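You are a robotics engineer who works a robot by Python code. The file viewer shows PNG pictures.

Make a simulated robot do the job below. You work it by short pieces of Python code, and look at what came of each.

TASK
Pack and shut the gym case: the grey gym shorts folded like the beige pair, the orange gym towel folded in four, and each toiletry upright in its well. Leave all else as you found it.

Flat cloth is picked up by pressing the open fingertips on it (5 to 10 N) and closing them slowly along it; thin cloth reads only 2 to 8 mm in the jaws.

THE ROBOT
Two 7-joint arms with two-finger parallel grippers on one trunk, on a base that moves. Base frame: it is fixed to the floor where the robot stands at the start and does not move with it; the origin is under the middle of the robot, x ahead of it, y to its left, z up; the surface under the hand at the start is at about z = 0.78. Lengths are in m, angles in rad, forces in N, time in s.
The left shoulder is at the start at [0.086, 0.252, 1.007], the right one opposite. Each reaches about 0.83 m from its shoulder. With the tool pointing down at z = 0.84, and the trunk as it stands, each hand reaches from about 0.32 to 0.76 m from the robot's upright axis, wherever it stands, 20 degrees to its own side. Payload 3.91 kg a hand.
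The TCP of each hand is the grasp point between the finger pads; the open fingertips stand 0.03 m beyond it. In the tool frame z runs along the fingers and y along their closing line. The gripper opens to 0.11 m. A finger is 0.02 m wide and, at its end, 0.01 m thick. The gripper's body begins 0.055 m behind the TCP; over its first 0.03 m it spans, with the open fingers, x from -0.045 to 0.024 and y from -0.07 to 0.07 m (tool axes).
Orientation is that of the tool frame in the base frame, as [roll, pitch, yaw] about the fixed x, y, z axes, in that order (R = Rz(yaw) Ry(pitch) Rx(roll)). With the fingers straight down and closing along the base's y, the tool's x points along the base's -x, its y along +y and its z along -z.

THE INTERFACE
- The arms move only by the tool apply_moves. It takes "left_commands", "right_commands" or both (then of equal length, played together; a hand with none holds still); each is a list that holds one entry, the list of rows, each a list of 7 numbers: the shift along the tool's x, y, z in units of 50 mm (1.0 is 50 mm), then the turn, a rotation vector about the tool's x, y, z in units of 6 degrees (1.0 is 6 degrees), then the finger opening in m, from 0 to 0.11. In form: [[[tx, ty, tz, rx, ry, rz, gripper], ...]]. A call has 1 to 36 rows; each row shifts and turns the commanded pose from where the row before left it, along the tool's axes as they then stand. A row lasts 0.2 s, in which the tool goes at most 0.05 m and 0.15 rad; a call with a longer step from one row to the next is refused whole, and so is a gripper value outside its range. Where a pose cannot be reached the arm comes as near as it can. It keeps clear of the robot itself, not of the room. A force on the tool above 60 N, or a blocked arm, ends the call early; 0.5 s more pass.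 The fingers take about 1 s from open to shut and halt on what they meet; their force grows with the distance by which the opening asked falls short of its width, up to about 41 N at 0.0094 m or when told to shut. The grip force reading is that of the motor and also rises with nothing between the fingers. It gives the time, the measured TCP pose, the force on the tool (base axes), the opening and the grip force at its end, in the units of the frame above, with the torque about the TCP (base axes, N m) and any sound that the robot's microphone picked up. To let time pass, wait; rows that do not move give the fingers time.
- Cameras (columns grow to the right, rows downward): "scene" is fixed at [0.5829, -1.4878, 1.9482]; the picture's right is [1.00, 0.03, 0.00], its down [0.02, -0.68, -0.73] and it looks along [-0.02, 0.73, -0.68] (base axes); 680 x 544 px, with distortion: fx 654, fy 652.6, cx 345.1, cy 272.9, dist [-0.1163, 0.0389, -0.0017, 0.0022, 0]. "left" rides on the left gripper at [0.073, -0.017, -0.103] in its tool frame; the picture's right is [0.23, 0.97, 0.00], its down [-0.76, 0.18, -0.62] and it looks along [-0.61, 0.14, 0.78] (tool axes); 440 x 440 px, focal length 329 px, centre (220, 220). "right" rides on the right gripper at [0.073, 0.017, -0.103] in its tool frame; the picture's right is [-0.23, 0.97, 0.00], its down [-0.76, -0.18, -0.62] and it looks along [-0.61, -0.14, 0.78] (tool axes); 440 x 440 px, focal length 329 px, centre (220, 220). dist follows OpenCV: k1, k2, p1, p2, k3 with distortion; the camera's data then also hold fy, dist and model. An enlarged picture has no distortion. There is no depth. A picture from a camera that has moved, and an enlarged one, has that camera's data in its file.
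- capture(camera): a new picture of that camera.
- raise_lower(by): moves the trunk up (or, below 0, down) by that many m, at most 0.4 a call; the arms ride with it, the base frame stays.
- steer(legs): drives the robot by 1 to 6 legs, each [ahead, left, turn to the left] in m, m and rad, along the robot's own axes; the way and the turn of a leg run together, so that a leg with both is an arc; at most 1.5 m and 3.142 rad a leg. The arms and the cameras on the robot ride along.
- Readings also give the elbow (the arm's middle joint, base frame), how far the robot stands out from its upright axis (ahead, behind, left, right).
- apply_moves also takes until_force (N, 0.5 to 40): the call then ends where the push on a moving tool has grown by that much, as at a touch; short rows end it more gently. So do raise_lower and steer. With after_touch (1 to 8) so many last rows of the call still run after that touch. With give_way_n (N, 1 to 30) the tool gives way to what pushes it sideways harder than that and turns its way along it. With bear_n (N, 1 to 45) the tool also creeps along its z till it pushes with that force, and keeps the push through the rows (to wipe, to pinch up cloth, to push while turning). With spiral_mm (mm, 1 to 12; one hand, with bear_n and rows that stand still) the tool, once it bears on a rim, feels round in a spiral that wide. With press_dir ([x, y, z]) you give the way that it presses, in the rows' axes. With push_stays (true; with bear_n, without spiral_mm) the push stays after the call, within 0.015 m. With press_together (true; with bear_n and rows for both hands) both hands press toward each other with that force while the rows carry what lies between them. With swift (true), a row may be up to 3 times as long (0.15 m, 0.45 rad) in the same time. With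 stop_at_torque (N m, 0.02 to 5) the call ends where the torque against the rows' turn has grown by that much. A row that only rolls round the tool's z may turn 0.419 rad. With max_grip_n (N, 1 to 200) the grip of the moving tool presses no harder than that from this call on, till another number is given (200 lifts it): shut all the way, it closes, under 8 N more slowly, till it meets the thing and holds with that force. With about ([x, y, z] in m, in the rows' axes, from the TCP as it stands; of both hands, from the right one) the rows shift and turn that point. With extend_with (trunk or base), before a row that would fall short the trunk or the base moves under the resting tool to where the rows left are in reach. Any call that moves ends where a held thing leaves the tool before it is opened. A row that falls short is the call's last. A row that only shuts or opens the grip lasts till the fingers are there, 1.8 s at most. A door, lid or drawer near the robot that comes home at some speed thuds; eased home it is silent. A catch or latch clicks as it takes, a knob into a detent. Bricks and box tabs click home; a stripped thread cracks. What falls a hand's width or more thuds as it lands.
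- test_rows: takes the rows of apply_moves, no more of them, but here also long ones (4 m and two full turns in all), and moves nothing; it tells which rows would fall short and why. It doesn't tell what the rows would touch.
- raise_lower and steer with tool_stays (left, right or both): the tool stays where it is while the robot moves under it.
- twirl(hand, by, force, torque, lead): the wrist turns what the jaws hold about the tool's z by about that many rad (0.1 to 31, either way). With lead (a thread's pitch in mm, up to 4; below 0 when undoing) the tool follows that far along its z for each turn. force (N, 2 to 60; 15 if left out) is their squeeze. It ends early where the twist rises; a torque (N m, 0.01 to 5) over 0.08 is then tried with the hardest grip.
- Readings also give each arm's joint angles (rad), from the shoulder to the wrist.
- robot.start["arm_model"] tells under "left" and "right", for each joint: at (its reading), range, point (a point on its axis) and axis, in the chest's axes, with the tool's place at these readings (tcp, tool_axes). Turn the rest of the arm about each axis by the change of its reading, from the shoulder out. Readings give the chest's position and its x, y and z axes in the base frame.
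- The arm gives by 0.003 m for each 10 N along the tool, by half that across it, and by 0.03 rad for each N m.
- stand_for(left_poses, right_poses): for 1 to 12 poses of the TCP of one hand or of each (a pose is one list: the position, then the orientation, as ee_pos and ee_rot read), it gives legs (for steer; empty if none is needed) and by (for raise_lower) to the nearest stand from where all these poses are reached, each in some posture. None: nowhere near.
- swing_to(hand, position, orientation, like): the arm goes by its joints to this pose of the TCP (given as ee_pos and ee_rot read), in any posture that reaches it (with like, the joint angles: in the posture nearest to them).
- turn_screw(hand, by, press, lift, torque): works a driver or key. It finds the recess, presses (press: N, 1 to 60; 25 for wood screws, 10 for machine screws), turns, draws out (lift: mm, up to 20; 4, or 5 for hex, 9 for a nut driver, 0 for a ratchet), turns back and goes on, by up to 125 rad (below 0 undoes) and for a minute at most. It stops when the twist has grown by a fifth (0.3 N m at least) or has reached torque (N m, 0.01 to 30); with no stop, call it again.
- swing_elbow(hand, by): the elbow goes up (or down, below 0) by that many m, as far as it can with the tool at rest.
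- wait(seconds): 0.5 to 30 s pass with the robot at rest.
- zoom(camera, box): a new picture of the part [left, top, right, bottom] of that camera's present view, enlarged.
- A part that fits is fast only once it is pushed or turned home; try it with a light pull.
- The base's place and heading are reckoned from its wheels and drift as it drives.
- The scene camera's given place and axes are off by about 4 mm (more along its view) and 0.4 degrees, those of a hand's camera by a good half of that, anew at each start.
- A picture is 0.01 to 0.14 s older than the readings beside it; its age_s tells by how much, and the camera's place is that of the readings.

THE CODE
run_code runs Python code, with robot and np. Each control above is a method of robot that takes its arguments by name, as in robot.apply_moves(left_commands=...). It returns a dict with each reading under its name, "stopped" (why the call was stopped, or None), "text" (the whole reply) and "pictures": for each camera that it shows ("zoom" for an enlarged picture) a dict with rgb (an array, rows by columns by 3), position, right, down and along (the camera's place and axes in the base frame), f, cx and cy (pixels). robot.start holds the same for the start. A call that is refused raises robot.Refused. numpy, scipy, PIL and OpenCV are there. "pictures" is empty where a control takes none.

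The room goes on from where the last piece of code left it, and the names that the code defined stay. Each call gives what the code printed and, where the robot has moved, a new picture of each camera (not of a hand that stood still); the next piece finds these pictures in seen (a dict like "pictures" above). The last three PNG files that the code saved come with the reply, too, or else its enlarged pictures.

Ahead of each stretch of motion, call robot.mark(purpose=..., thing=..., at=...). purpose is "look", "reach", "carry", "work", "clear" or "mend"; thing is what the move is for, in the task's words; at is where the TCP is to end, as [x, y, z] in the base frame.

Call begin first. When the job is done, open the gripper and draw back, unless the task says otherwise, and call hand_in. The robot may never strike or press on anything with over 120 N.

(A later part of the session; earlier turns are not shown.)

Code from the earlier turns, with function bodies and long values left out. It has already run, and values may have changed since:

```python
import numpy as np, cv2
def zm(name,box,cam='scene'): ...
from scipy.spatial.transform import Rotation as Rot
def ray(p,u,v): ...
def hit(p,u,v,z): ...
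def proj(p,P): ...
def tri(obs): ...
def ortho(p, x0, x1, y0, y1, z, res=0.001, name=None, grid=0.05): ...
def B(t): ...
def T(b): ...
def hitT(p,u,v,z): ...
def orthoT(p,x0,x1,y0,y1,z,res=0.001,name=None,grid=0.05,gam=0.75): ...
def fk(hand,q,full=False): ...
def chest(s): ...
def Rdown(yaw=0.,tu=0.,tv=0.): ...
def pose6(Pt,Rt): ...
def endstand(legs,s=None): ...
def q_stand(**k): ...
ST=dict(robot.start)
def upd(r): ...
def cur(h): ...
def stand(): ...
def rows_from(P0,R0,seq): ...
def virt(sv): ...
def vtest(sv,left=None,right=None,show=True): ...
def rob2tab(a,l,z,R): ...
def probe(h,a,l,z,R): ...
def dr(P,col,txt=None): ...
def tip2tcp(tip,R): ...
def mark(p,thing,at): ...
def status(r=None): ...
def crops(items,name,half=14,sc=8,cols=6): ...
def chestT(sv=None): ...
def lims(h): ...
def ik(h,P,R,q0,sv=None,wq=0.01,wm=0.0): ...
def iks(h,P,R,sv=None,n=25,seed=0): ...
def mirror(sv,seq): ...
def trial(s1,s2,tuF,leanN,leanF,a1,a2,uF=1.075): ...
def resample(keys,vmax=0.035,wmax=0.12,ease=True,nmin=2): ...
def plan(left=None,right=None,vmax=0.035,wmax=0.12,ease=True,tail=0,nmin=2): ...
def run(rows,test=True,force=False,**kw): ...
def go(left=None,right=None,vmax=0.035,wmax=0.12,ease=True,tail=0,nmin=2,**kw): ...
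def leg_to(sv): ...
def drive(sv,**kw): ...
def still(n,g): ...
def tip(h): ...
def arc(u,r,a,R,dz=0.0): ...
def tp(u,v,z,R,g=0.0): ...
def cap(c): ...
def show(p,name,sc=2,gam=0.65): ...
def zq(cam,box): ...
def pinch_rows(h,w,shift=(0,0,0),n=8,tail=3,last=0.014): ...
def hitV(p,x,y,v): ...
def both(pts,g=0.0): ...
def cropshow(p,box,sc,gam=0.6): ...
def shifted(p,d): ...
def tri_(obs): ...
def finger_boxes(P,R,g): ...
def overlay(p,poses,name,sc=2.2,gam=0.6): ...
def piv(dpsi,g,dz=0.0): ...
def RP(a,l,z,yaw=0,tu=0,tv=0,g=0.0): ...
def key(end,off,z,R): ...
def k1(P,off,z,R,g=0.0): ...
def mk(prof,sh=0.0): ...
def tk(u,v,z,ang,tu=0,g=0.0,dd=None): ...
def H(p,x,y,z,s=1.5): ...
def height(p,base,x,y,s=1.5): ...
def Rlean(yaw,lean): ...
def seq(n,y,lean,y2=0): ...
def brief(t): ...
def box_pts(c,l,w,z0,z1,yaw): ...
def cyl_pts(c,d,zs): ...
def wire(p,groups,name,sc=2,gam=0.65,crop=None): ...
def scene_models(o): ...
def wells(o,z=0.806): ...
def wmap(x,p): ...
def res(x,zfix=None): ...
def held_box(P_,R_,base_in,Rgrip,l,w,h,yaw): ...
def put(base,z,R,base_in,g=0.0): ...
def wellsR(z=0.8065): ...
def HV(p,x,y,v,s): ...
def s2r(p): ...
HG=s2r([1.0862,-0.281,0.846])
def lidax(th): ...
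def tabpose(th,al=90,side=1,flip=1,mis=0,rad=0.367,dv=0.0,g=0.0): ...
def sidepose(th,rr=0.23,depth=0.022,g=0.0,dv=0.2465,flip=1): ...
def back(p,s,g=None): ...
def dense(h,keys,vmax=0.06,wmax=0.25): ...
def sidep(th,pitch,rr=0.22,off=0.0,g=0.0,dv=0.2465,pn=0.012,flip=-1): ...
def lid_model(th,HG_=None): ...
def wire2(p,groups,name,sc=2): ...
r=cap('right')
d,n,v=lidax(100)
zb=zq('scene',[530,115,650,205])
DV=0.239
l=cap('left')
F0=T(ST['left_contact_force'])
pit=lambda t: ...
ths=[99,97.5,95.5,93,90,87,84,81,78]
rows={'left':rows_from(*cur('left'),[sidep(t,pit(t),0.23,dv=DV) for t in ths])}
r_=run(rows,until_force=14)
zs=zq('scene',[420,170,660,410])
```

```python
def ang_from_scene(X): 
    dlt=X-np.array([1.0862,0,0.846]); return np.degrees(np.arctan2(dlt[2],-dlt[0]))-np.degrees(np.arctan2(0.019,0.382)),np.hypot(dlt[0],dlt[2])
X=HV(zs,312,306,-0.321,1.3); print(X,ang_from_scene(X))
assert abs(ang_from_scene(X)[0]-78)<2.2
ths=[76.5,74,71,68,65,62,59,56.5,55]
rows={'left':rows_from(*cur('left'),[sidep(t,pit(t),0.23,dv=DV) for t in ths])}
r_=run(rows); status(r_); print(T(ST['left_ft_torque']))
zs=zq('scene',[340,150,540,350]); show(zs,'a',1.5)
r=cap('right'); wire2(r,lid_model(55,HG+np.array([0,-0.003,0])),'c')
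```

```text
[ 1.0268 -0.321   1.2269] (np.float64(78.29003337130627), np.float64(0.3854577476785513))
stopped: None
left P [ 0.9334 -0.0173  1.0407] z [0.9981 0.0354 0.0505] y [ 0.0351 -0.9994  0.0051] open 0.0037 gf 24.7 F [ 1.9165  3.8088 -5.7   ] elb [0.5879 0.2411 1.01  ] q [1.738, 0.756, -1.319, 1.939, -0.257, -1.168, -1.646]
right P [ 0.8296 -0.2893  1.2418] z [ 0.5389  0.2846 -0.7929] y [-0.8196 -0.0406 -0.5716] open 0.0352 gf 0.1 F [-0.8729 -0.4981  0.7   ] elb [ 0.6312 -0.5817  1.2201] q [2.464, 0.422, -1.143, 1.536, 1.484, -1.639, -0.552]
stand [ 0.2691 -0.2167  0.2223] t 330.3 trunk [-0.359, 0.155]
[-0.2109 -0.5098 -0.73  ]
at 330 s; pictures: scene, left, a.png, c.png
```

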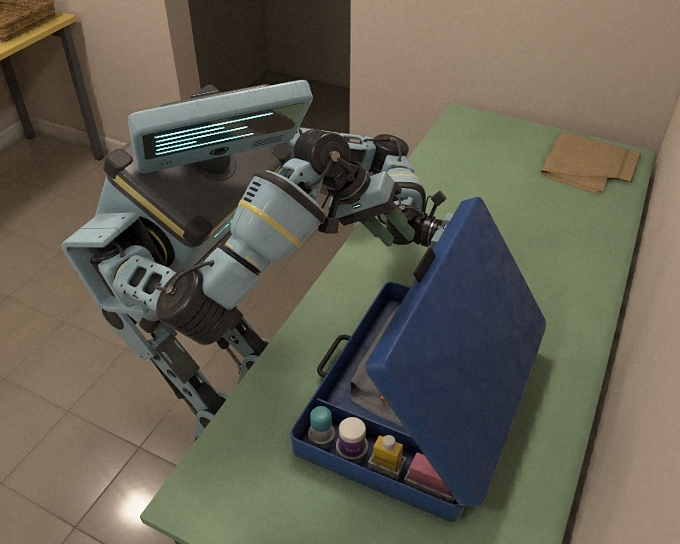

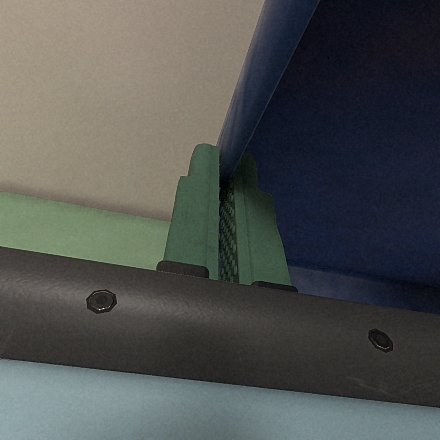

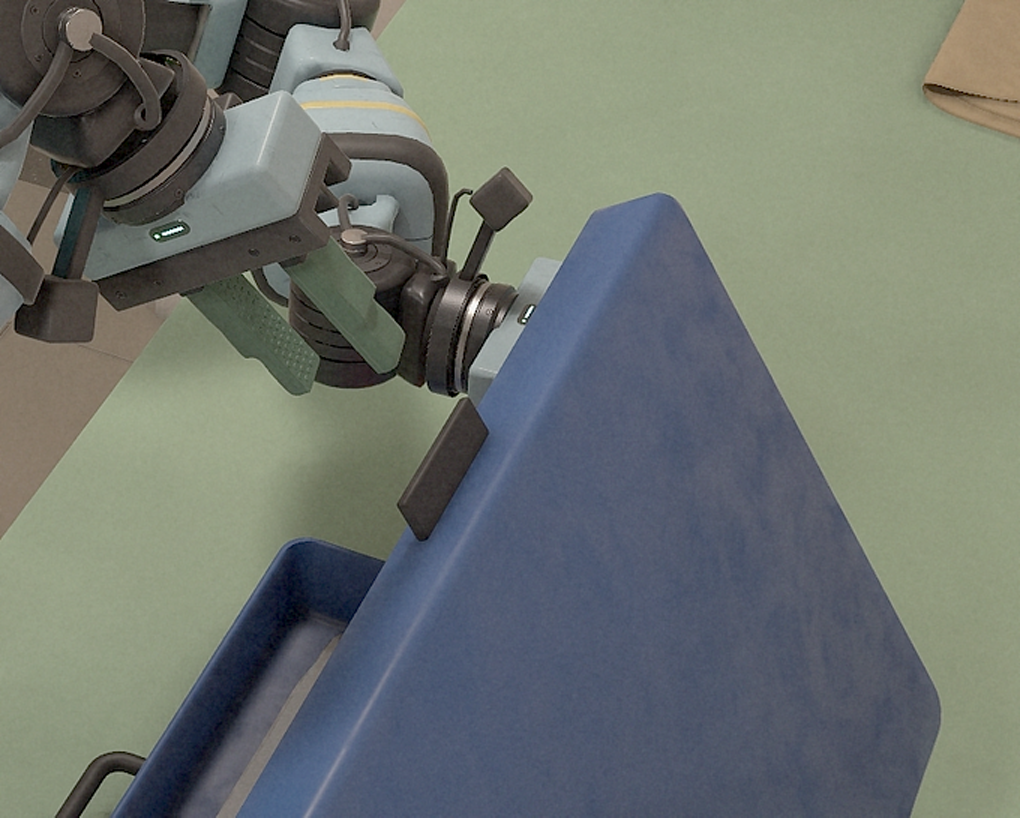

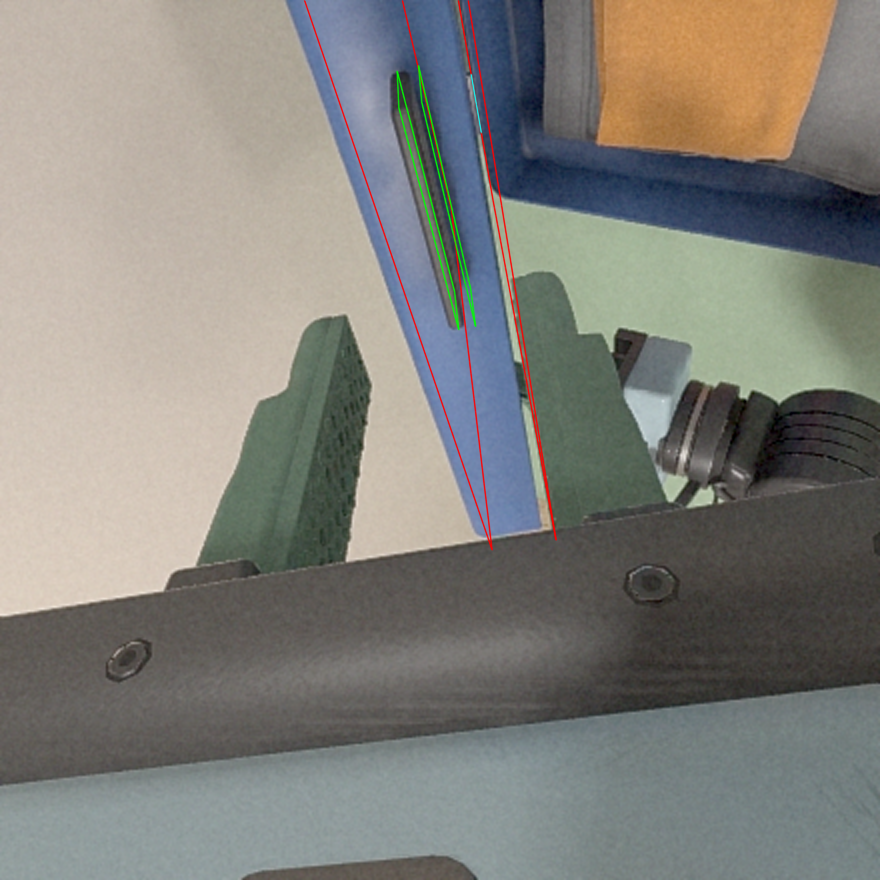

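```python
HG0=HG.copy(); HG=HG0+np.array([0.002,-0.003,0.001])
gp=tabpose(55,75,1,-1,rad=0.3655,g=0.028)
mark('reach','lid of the gym case',list(gp[0]))
r_=go(right=[back(gp,0.03,0.03),gp],vmax=0.018); status(r_)
r=cap('right'); wire2(r,lid_model(55),'c')
zs=zq('scene',[370,210,470,300]); show(zs,'a',1.5)
```

```text
stopped: None
left P [ 0.9333 -0.0174  1.0406] z [0.9982 0.0354 0.0485] y [ 0.0352 -0.9994  0.005 ] open 0.0037 gf 24.6 F [ 1.6631  3.1487 -5.7   ] elb [0.5879 0.2411 1.01  ] q [1.74, 0.756, -1.319, 1.939, -0.253, -1.169, -1.648]
right P [ 0.8714 -0.2716  1.184 ] z [ 0.5397  0.2797 -0.794 ] y [-0.821  -0.0337 -0.57  ] open 0.0292 gf 0.1 F [-0.8322 -0.5894  0.7   ] elb [ 0.6484 -0.5685  1.1881] q [2.356, 0.384, -1.197, 1.496, 1.379, -1.536, -0.572]
stand [ 0.2691 -0.2168  0.2223] t 332.5 trunk [-0.359, 0.155]
at 333 s; pictures: scene, right, c.png, a.png
```

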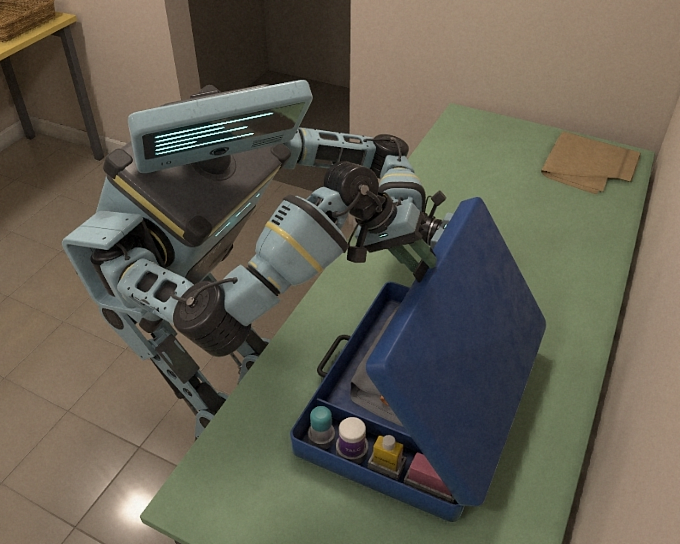

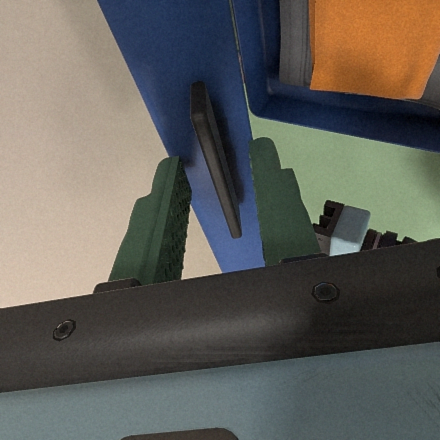

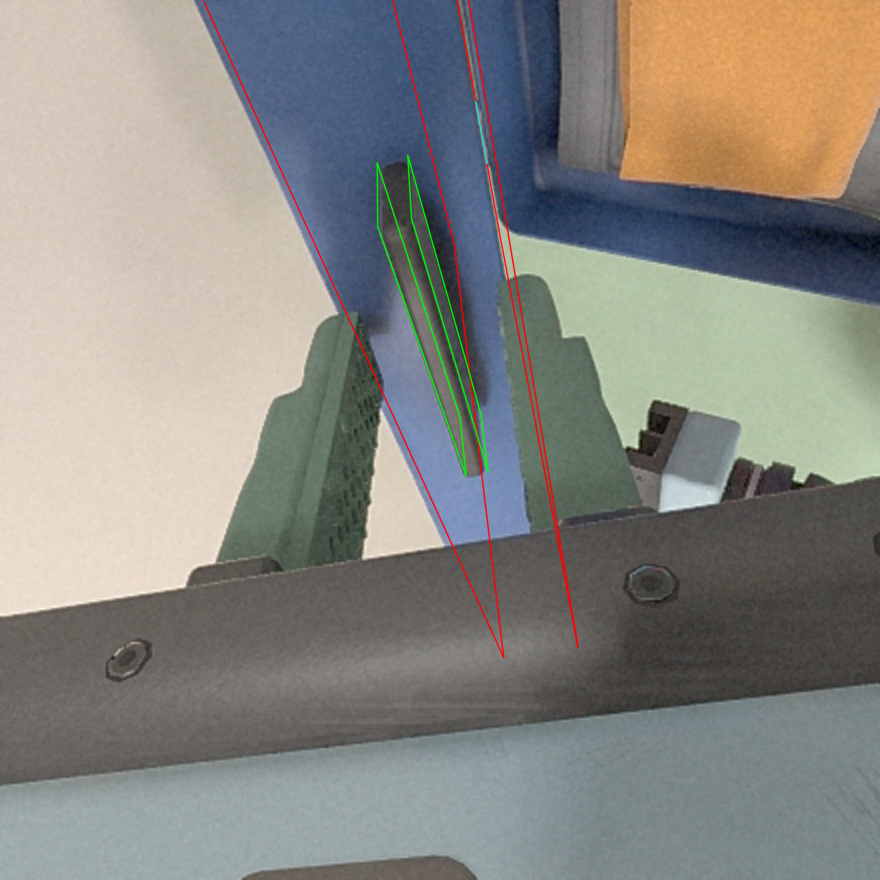

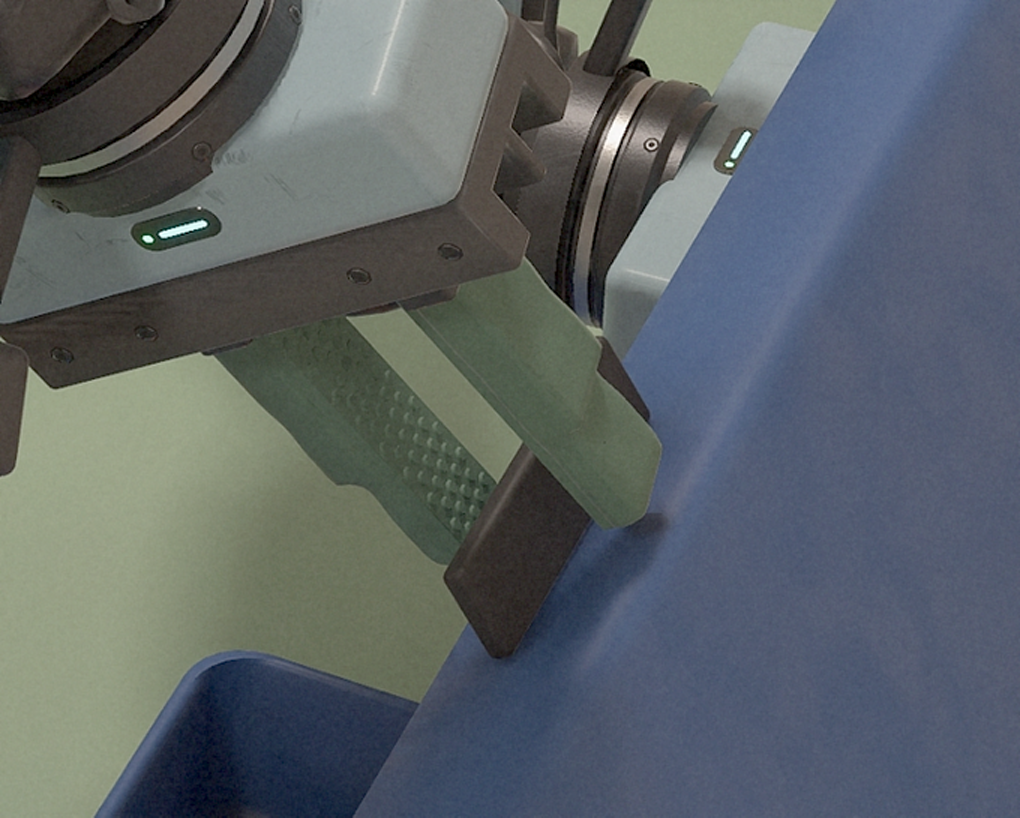

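```python
r_=run({'right':still(1,0.0)},test=False,max_grip_n=28); status(r_)
assert 0.002<ST['right_opening']<0.011
mark('clear','lid of the gym case',[0.78,0.17,1.04])
r_=run({'left':still(1,0.026)},test=False)
P,R=cur('left'); R2=Rot.from_euler('z',-12,degrees=True).as_matrix()@Rlean(2.2,78)@np.diag([-1,-1,1.])
r_=go(left=[(P+[-0.05,0,-0.005],R,0.026),(np.array([0.83,0.05,1.035]),None,0.03),(np.array([0.78,0.17,1.04]),R2,0.036)],vmax=0.04); status(r_); print(T(ST['right_ft_torque']))
r=cap('right'); wire2(r,lid_model(55),'c')
```

```text
stopped: None
left P [ 0.9332 -0.0175  1.0405] z [0.9981 0.0374 0.0485] y [ 0.0372 -0.9993  0.0051] open 0.0037 gf 24.2 F [ 1.6224  3.24   -5.5   ] elb [0.5879 0.2411 1.01  ] q [1.74, 0.756, -1.319, 1.939, -0.253, -1.169, -1.648]
right P [ 0.8711 -0.2714  1.1835] z [ 0.5424  0.2777 -0.7929] y [-0.821  -0.0252 -0.5704] open 0.0056 gf 24.5 F [-1.5737 -0.1533  0.9   ] elb [ 0.6482 -0.5685  1.187 ] q [2.356, 0.384, -1.197, 1.499, 1.375, -1.538, -0.56]
stand [ 0.2691 -0.2167  0.2223] t 334.2 trunk [-0.359, 0.155]
stopped: None
left P [0.7754 0.1651 1.0425] z [ 0.9657 -0.1512 -0.2112] y [-0.1551 -0.9879 -0.0022] open 0.0348 gf 0.2 F [-0.8335  1.3803 -1.7   ] elb [0.3377 0.367  1.108 ] q [1.648, 1.674, -1.194, 2.365, 0.258, -0.553, -1.768]
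right P [ 0.8713 -0.2715  1.1836] z [ 0.5415  0.2814 -0.7922] y [-0.8214 -0.0238 -0.5699] open 0.0056 gf 24.5 F [-1.6563  1.9991  0.6   ] elb [ 0.6482 -0.5685  1.187 ] q [2.354, 0.384, -1.196, 1.496, 1.377, -1.534, -0.564]
stand [ 0.2691 -0.2168  0.2223] t 338.0 trunk [-0.359, 0.155]
[ 0.2832  0.1261 -0.03  ]
at 338 s; pictures: scene, right, left, c.png
```

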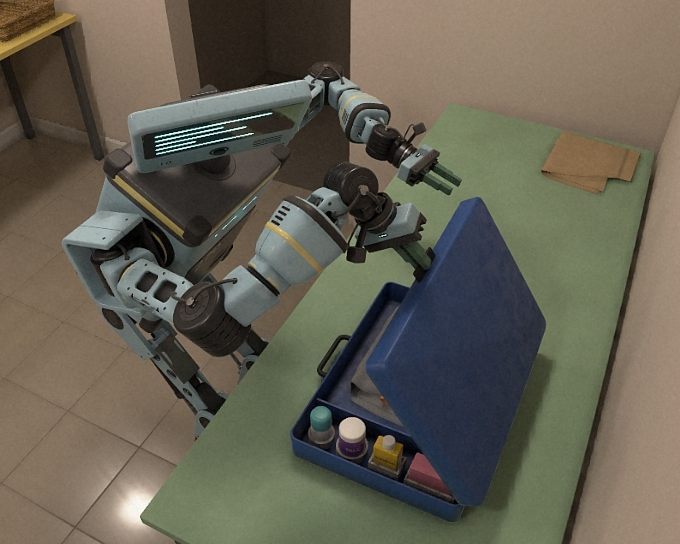

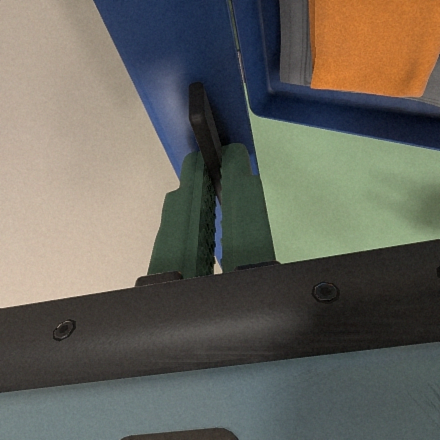

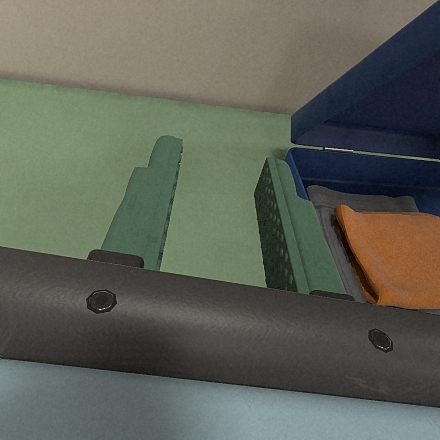

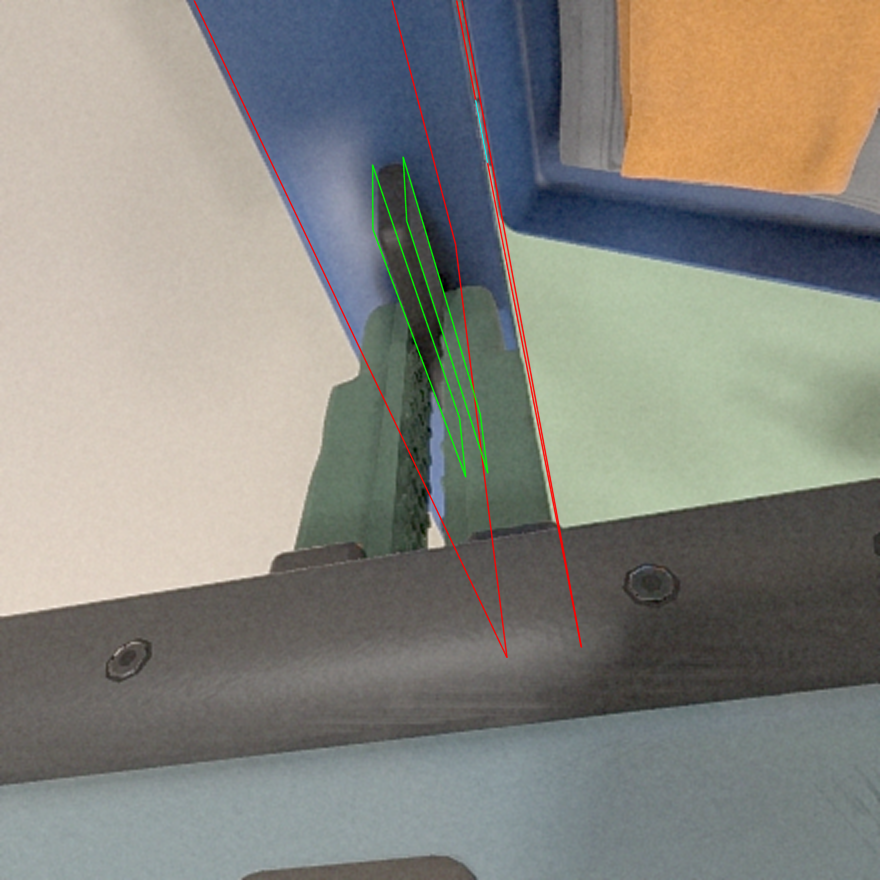

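```python
tb=lambda t:tabpose(t,75,1,-1,rad=0.3655)
mark('work','lid of the gym case',list(tb(0)[0]))
rows={'right':rows_from(*cur('right'),[tb(t) for t in (54,52,49.5,47,44.5,42.8,42)])}
r_=run(rows); status(r_)
r_=upd(robot.steer(legs=[[-0.12,0,0]],tool_stays='right')); status(r_); print(T(ST['right_ft_torque']))
r=cap('right'); wire2(r,lid_model(42),'c')
print(brief(vtest(None,right=[tb(t) for t in (36,30,24,18,12,6,0)]+[back(tb(0),0.05)],show=False)['text']))
```

```text
stopped: None
left P [0.7751 0.1652 1.0426] z [ 0.9663 -0.1472 -0.2112] y [-0.1513 -0.9885 -0.0031] open 0.0348 gf 0.1 F [-1.0262  1.0756 -1.8   ] elb [0.3377 0.367  1.108 ] q [1.648, 1.674, -1.194, 2.365, 0.257, -0.555, -1.768]
right P [ 0.8011 -0.274   1.1273] z [ 0.7046  0.2889 -0.6481] y [-0.6721 -0.0215 -0.7402] open 0.0059 gf 25.3 F [-3.7168  0.9723  1.2   ] elb [ 0.6357 -0.6191  1.1509] q [2.251, 0.55, -1.239, 2.035, 1.105, -1.48, -0.251]
stand [ 0.2691 -0.2168  0.2223] t 339.8 trunk [-0.359, 0.155]
stopped: None
left P [0.6517 0.1657 1.0427] z [ 0.9667 -0.1473 -0.2092] y [-0.1512 -0.9885 -0.0028] open 0.0348 gf 0.1 F [-0.8535  0.9336 -2.    ] elb [0.2143 0.3668 1.108 ] q [1.648, 1.674, -1.196, 2.365, 0.253, -0.555, -1.765]
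right P [ 0.798  -0.2724  1.1275] z [ 0.704   0.2904 -0.6481] y [-0.672  -0.0229 -0.7402] open 0.0056 gf 24.5 F [-5.3518  1.4484  1.2   ] elb [ 0.5302 -0.5839  1.1421] q [2.217, 0.435, -1.271, 1.583, 1.087, -1.29, -0.555]
stand [ 0.1434 -0.2205  0.3941] t 342.8 trunk [-0.36, 0.155]
[ 0.3714  0.2967 -0.03  ]
OK
at 343 s; pictures: scene, right, left, c.png
```

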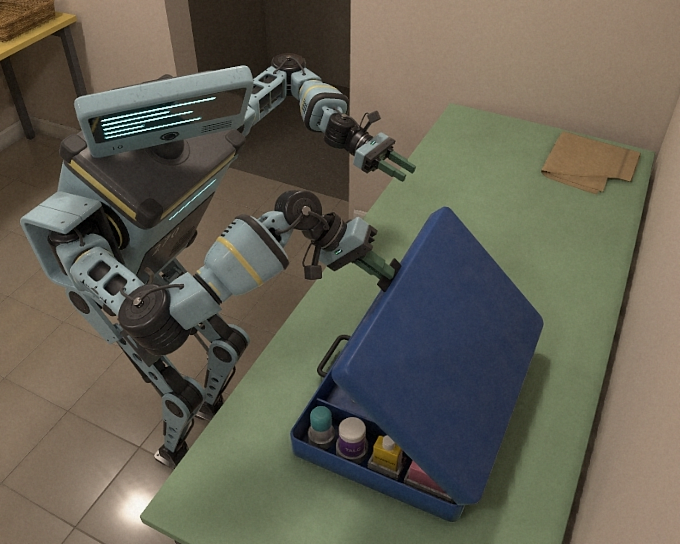

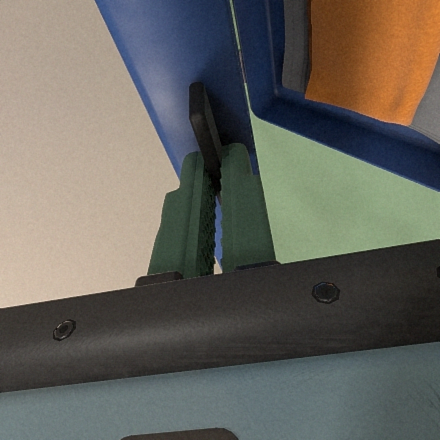

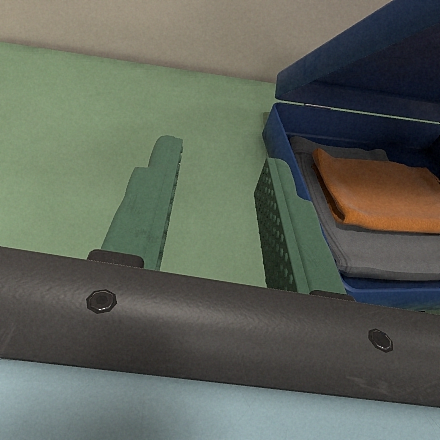

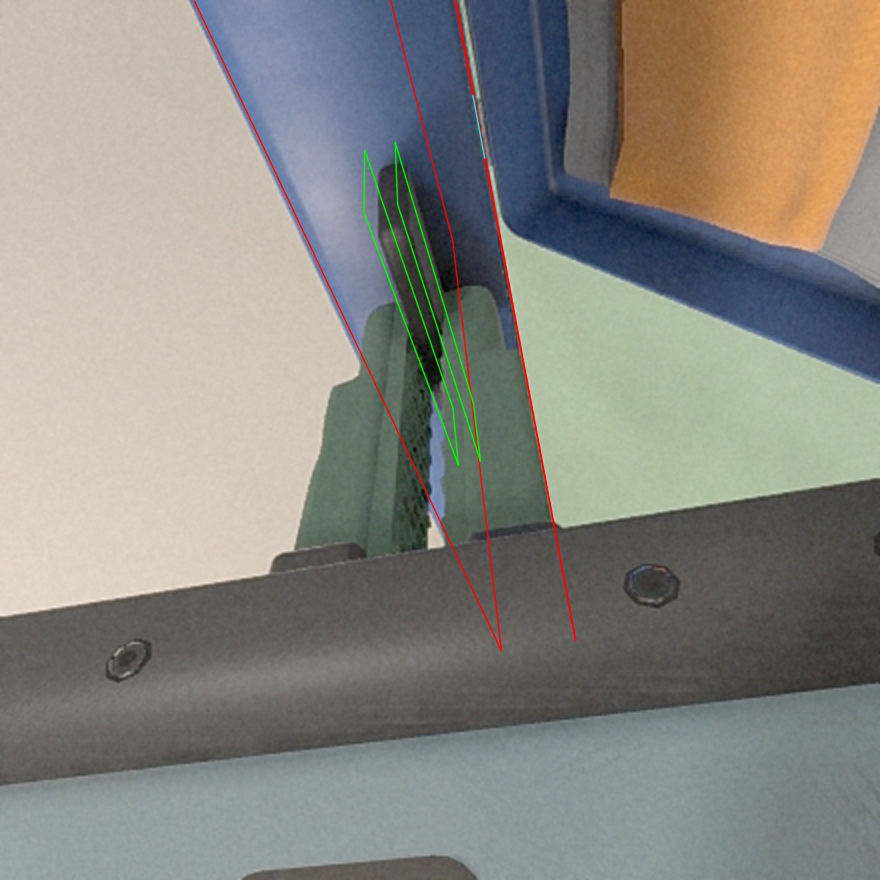

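```python
P0,R0=cur('right'); HGn=HG+(P0-tb(42)[0])+np.array([-0.002,0,-0.001]); print(HGn)
ax=lidax(0)[2]
def arc(t,relief=0.0007):
    Q=Rot.from_rotvec(-ax*np.radians(42-t)).as_matrix(); return (HGn+Q@(P0-HGn)+relief*lidax(t)[0],Q@R0,0.0)
print(arc(0)[0],tb(0)[0],arc(0)[1][:,2])
rows={'right':rows_from(P0,R0,[arc(t) for t in (41,39,36.5,34,31.5,29,26.5,24,21.5,19,16.5,14,12,10,8.5,7.5,7)])}
r_=run(rows); status(r_); print(T(ST['right_ft_torque']),r_['text'][-300:])
r=cap('right'); show(r,'c',2)
zs=zq('scene',[220,280,420,480]); show(zs,'a',1.5); l=cap('left'); show(l,'b',2)
```

```text
[ 1.0778 -0.2538  0.8467]
[ 0.6815 -0.2769  0.8678] [ 0.6876 -0.2781  0.866 ] [ 0.9539  0.3    -0.0035]
stopped: None
left P [0.6519 0.1657 1.0426] z [ 0.9661 -0.1482 -0.2112] y [-0.1522 -0.9883 -0.0029] open 0.0348 gf 0.1 F [-1.483   0.8722 -1.6   ] elb [0.2143 0.3668 1.108 ] q [1.648, 1.672, -1.196, 2.365, 0.251, -0.555, -1.765]
right P [ 0.6856 -0.276   0.9157] z [ 0.9436  0.3042 -0.1307] y [-0.1388  0.005  -0.9903] open 0.0056 gf 24.9 F [-5.3712  0.0168  1.9   ] elb [ 0.4786 -0.6396  0.971 ] q [1.651, 0.625, -1.625, 2.162, -0.356, -1.25, 0.061]
stand [ 0.1434 -0.2205  0.3941] t 346.6 trunk [-0.36, 0.155]
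[0.1632 0.4448 0.06  ] ut the tool's z of: [4.363, -4.014]
trunk travel left (down, up): [-0.36, 0.155]
robot x, y, heading: [0.0413, -0.2598, -0.412]
stands out: [0.58, 0.3, 0.66, 0.48]
chest position: [0.0942, -0.2815, 1.1058]
chest axes: [[0.7924, -0.3481, -0.5009], [0.4022, 0.9156, -0.0001], [0.4586, -0.2014, 0.8655]]
at 347 s; pictures: scene, right, c.png, a.png, b.png
```

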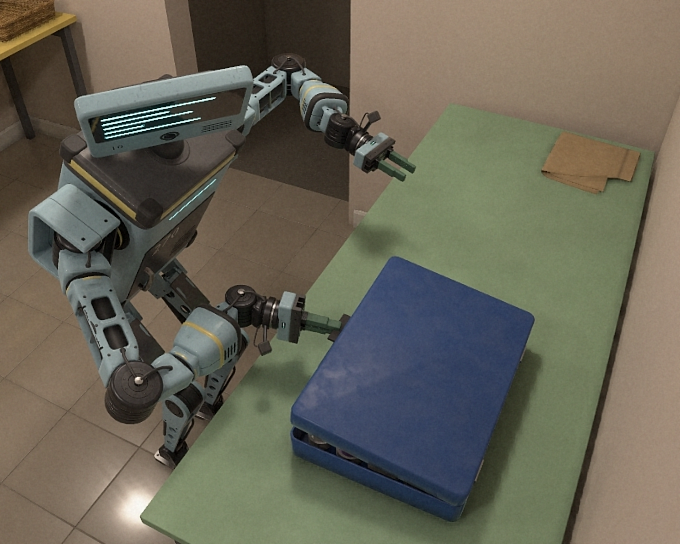

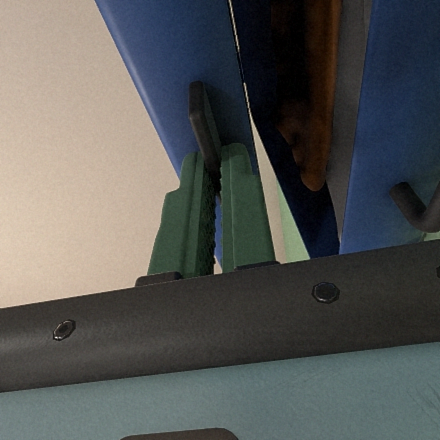

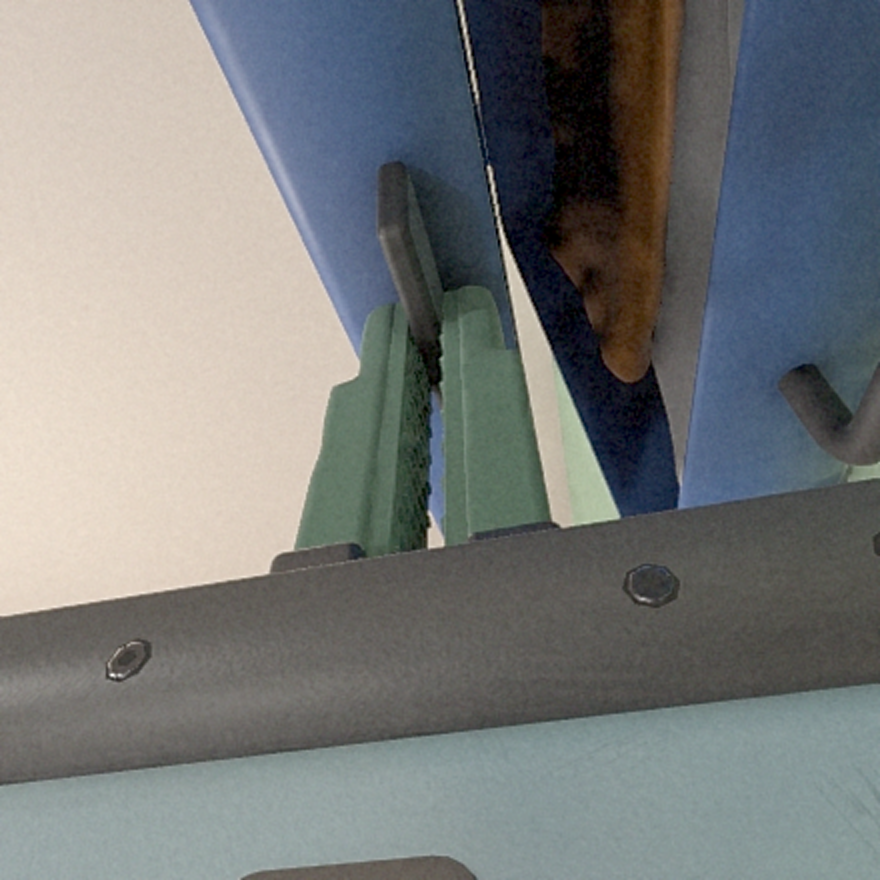

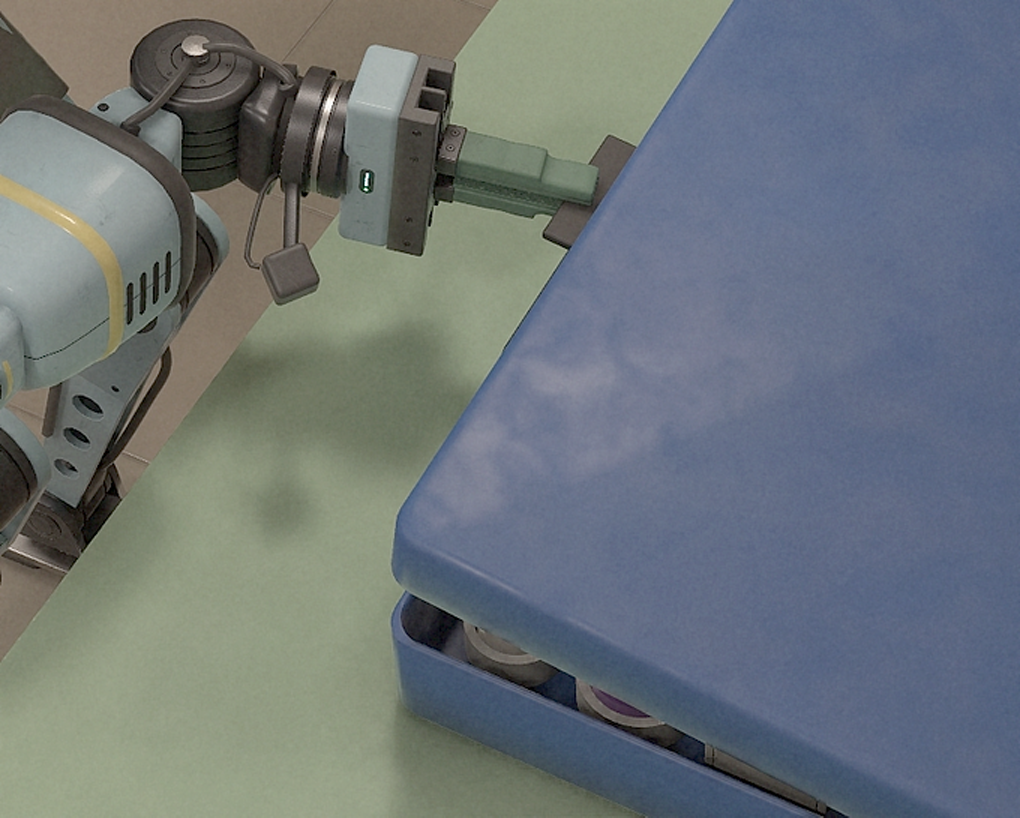

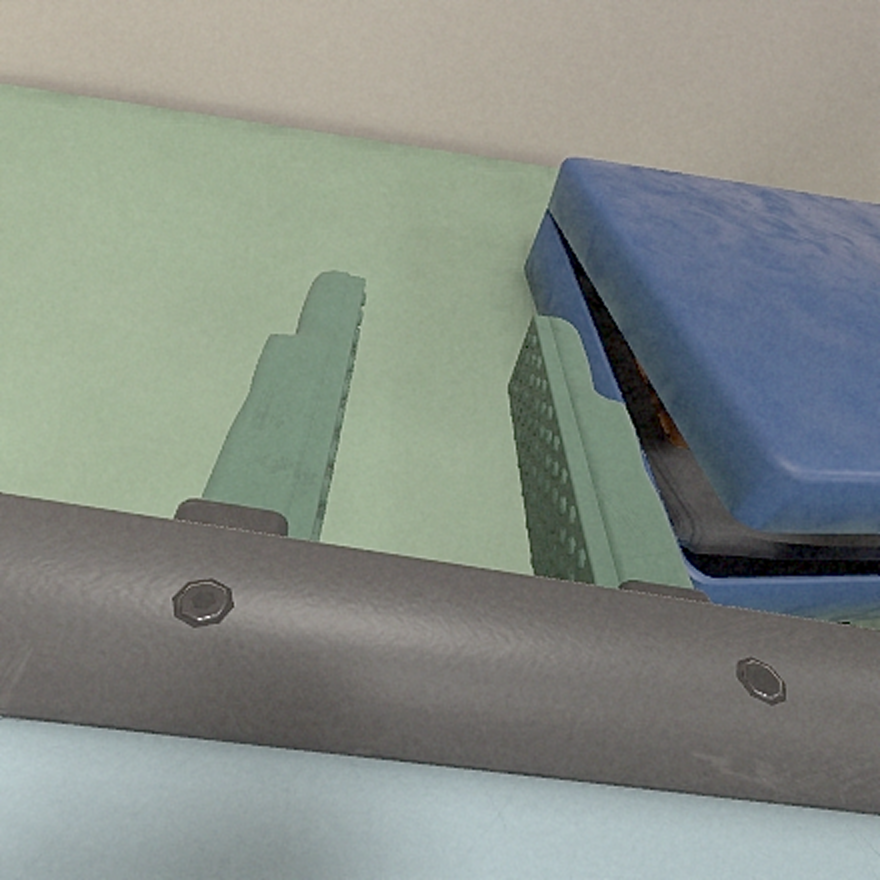

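```python
rows={'right':rows_from(*cur('right'),[arc(t,0.0014) for t in (6.3,5.5,4.7,3.9,3.1,2.4,1.7,1.1,0.6,0.1,-0.3,-0.7,-1.1,-1.5)])}
r_=run(rows,until_force=10); status(r_); print(T(ST['right_ft_torque'])); print(r_['text'][:700])
r=cap('right'); show(r,'c',2)
zs=zq('scene',[270,300,490,530]); show(zs,'a',1.5); l=cap('left'); show(l,'b',2)
```

```text
stopped: None
left P [0.6514 0.1658 1.0428] z [ 0.9667 -0.1473 -0.2092] y [-0.1512 -0.9885 -0.0026] open 0.0348 gf 0.1 F [-1.1276  0.8115 -1.4   ] elb [0.2143 0.3668 1.109 ] q [1.646, 1.672, -1.199, 2.365, 0.246, -0.553, -1.761]
right P [ 0.6806 -0.2764  0.8617] z [0.9524 0.3026 0.0378] y [ 0.0354  0.0133 -0.9993] open 0.0063 gf 26.5 F [-6.2253  1.9352  8.    ] elb [ 0.4615 -0.6307  0.9311] q [1.508, 0.59, -1.714, 2.005, -0.763, -1.23, 0.22]
stand [ 0.1435 -0.2205  0.3941] t 349.8 trunk [-0.36, 0.155]
[0.3875 0.5556 0.2   ]
t: 349.8
left_ee_pos: [0.6625, -0.1135, 1.0428]
left_ee_rot: [-3.129, -1.36, -0.583]
left_contact_force: [-0.7, 1.2, -1.4]
left_ft_torque: [-0.14, -0.19, -0.07]
left_opening: 0.0348
left_grip_force: 0.1
left_joint angles: [1.646, 1.672, -1.199, 2.365, 0.246, -0.553, -1.761]
left_elbow: [0.345, 0.2479, 1.109]
right_ee_pos: [0.5093, -0.5293, 0.8617]
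right_ee_rot: [-1.533, 0.002, -1.682]
right_contact_force: [-4.9, 4.3, 8.0]
right_ft_torque: [0.58, 0.35, 0.2]
right_opening: 0.0063
right_grip_force: 26.5
right_joint angles: [1.508, 0.59, -1.714, 2.005, -0.763, -1.23, 0.22]
right_elbow: [0.1651, -0.7639, 0.9311]
right joints allow a turn about the tool's z of: [4.712, -3.84]
trunk travel left (do
at 350 s; pictures: scene, right, c.png, a.png, b.png
```

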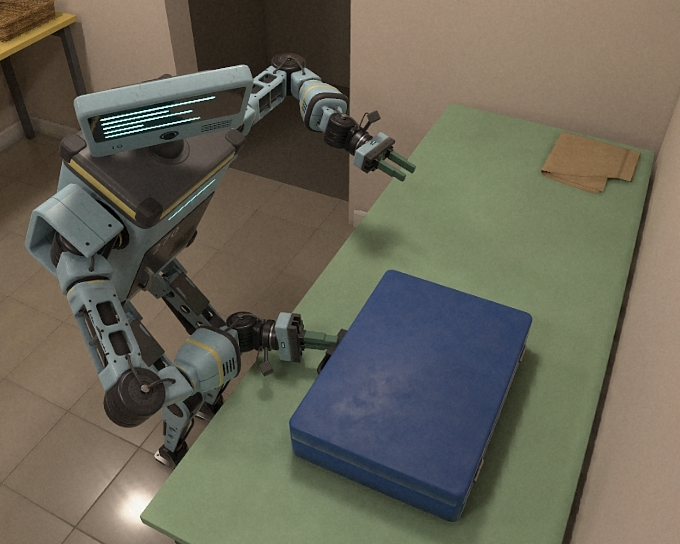

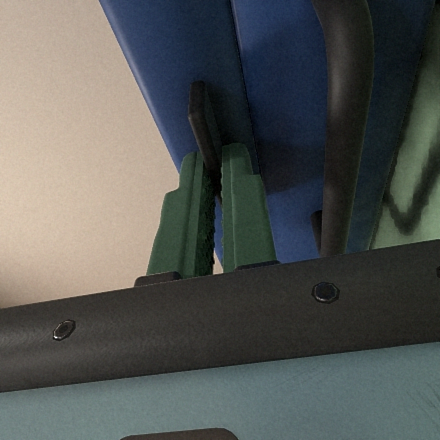

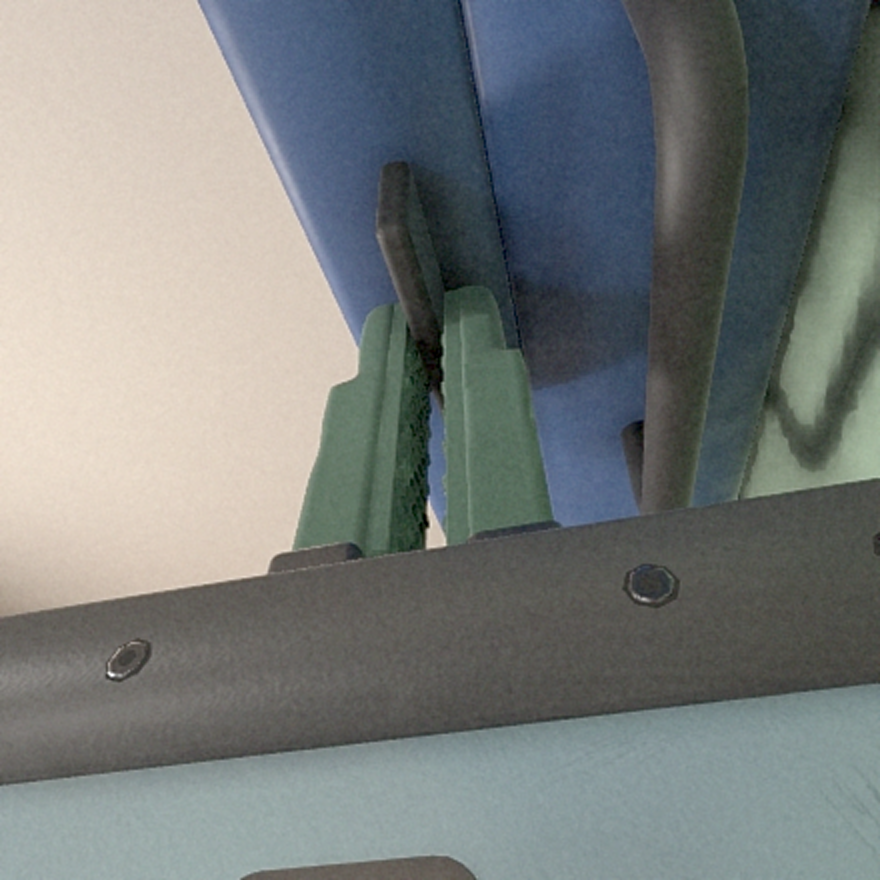

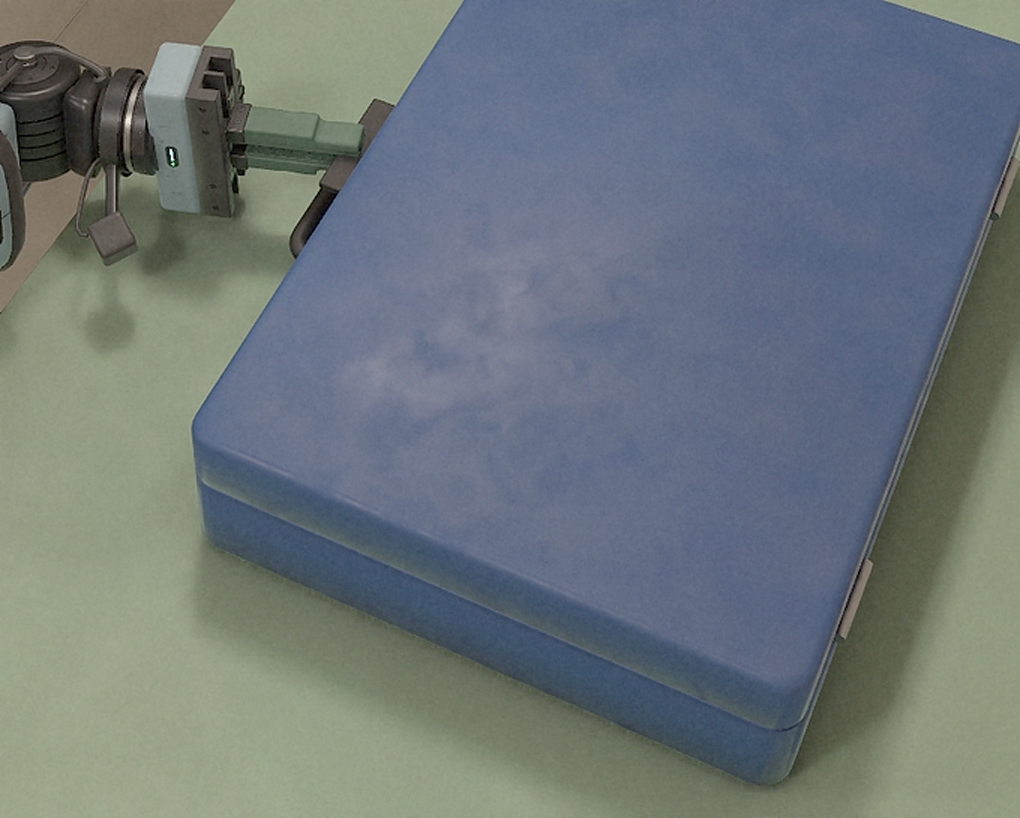

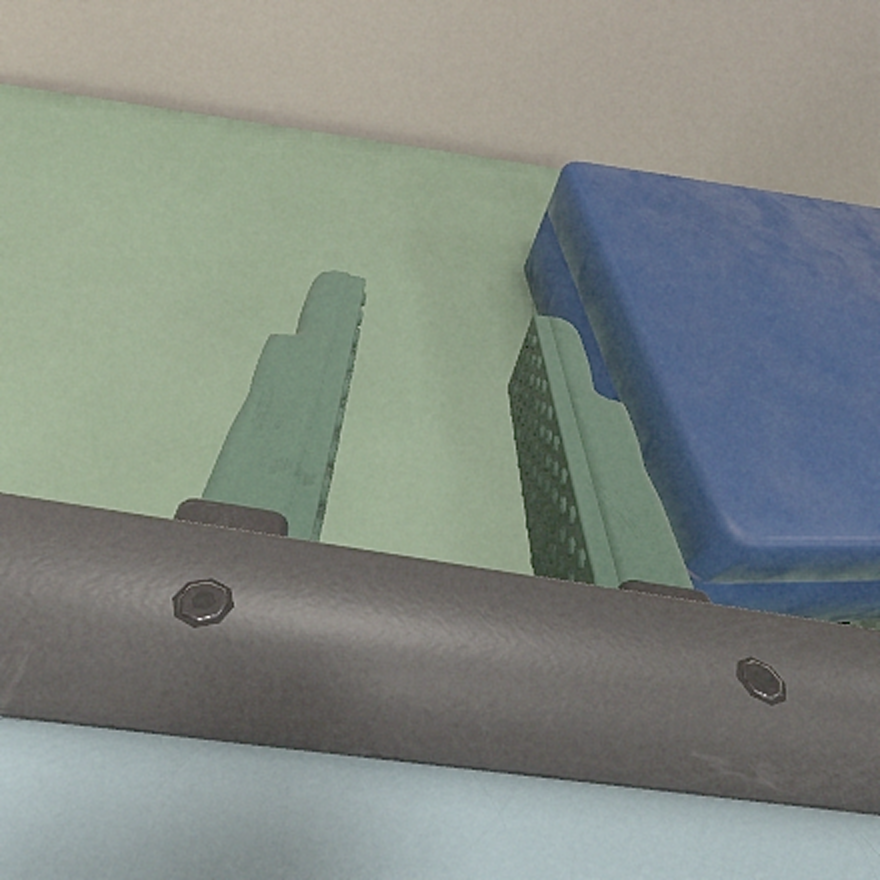

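```python
print(r_['text'][700:]); print([k for k in r_.keys()])
zr=zq('right',[180,0,320,200]); show(zr,'c',2,0.55)
zs=zq('scene',[280,400,370,480]); show(zs,'a',1.5,0.55)
zl=zq('left',[300,230,440,330]); show(zl,'b',2,0.55)
```

```text
wn, up): [-0.36, 0.155]
robot x, y, heading: [0.0414, -0.2598, -0.412]
stands out: [0.57, 0.3, 0.66, 0.48]
chest position: [0.0936, -0.2812, 1.1065]
chest axes: [[0.793, -0.3485, -0.4996], [0.4022, 0.9156, -0.0003], [0.4575, -0.2007, 0.8663]]
heard: click
['stopped', 'text', 't', 'left_ee_pos', 'left_ee_rot', 'left_contact_force', 'left_ft_torque', 'left_opening', 'left_grip_force', 'left_joint angles', 'left_elbow', 'right_ee_pos', 'right_ee_rot', 'right_contact_force', 'right_ft_torque', 'right_opening', 'right_grip_force', 'right_joint angles', 'right_elbow', "right joints allow a turn about the tool's z of", 'trunk travel left (down, up)', 'robot x, y, heading', 'stands out', 'chest position', 'chest axes', 'heard', 'pictures']
at 350 s; pictures: c.png, a.png, b.png
```

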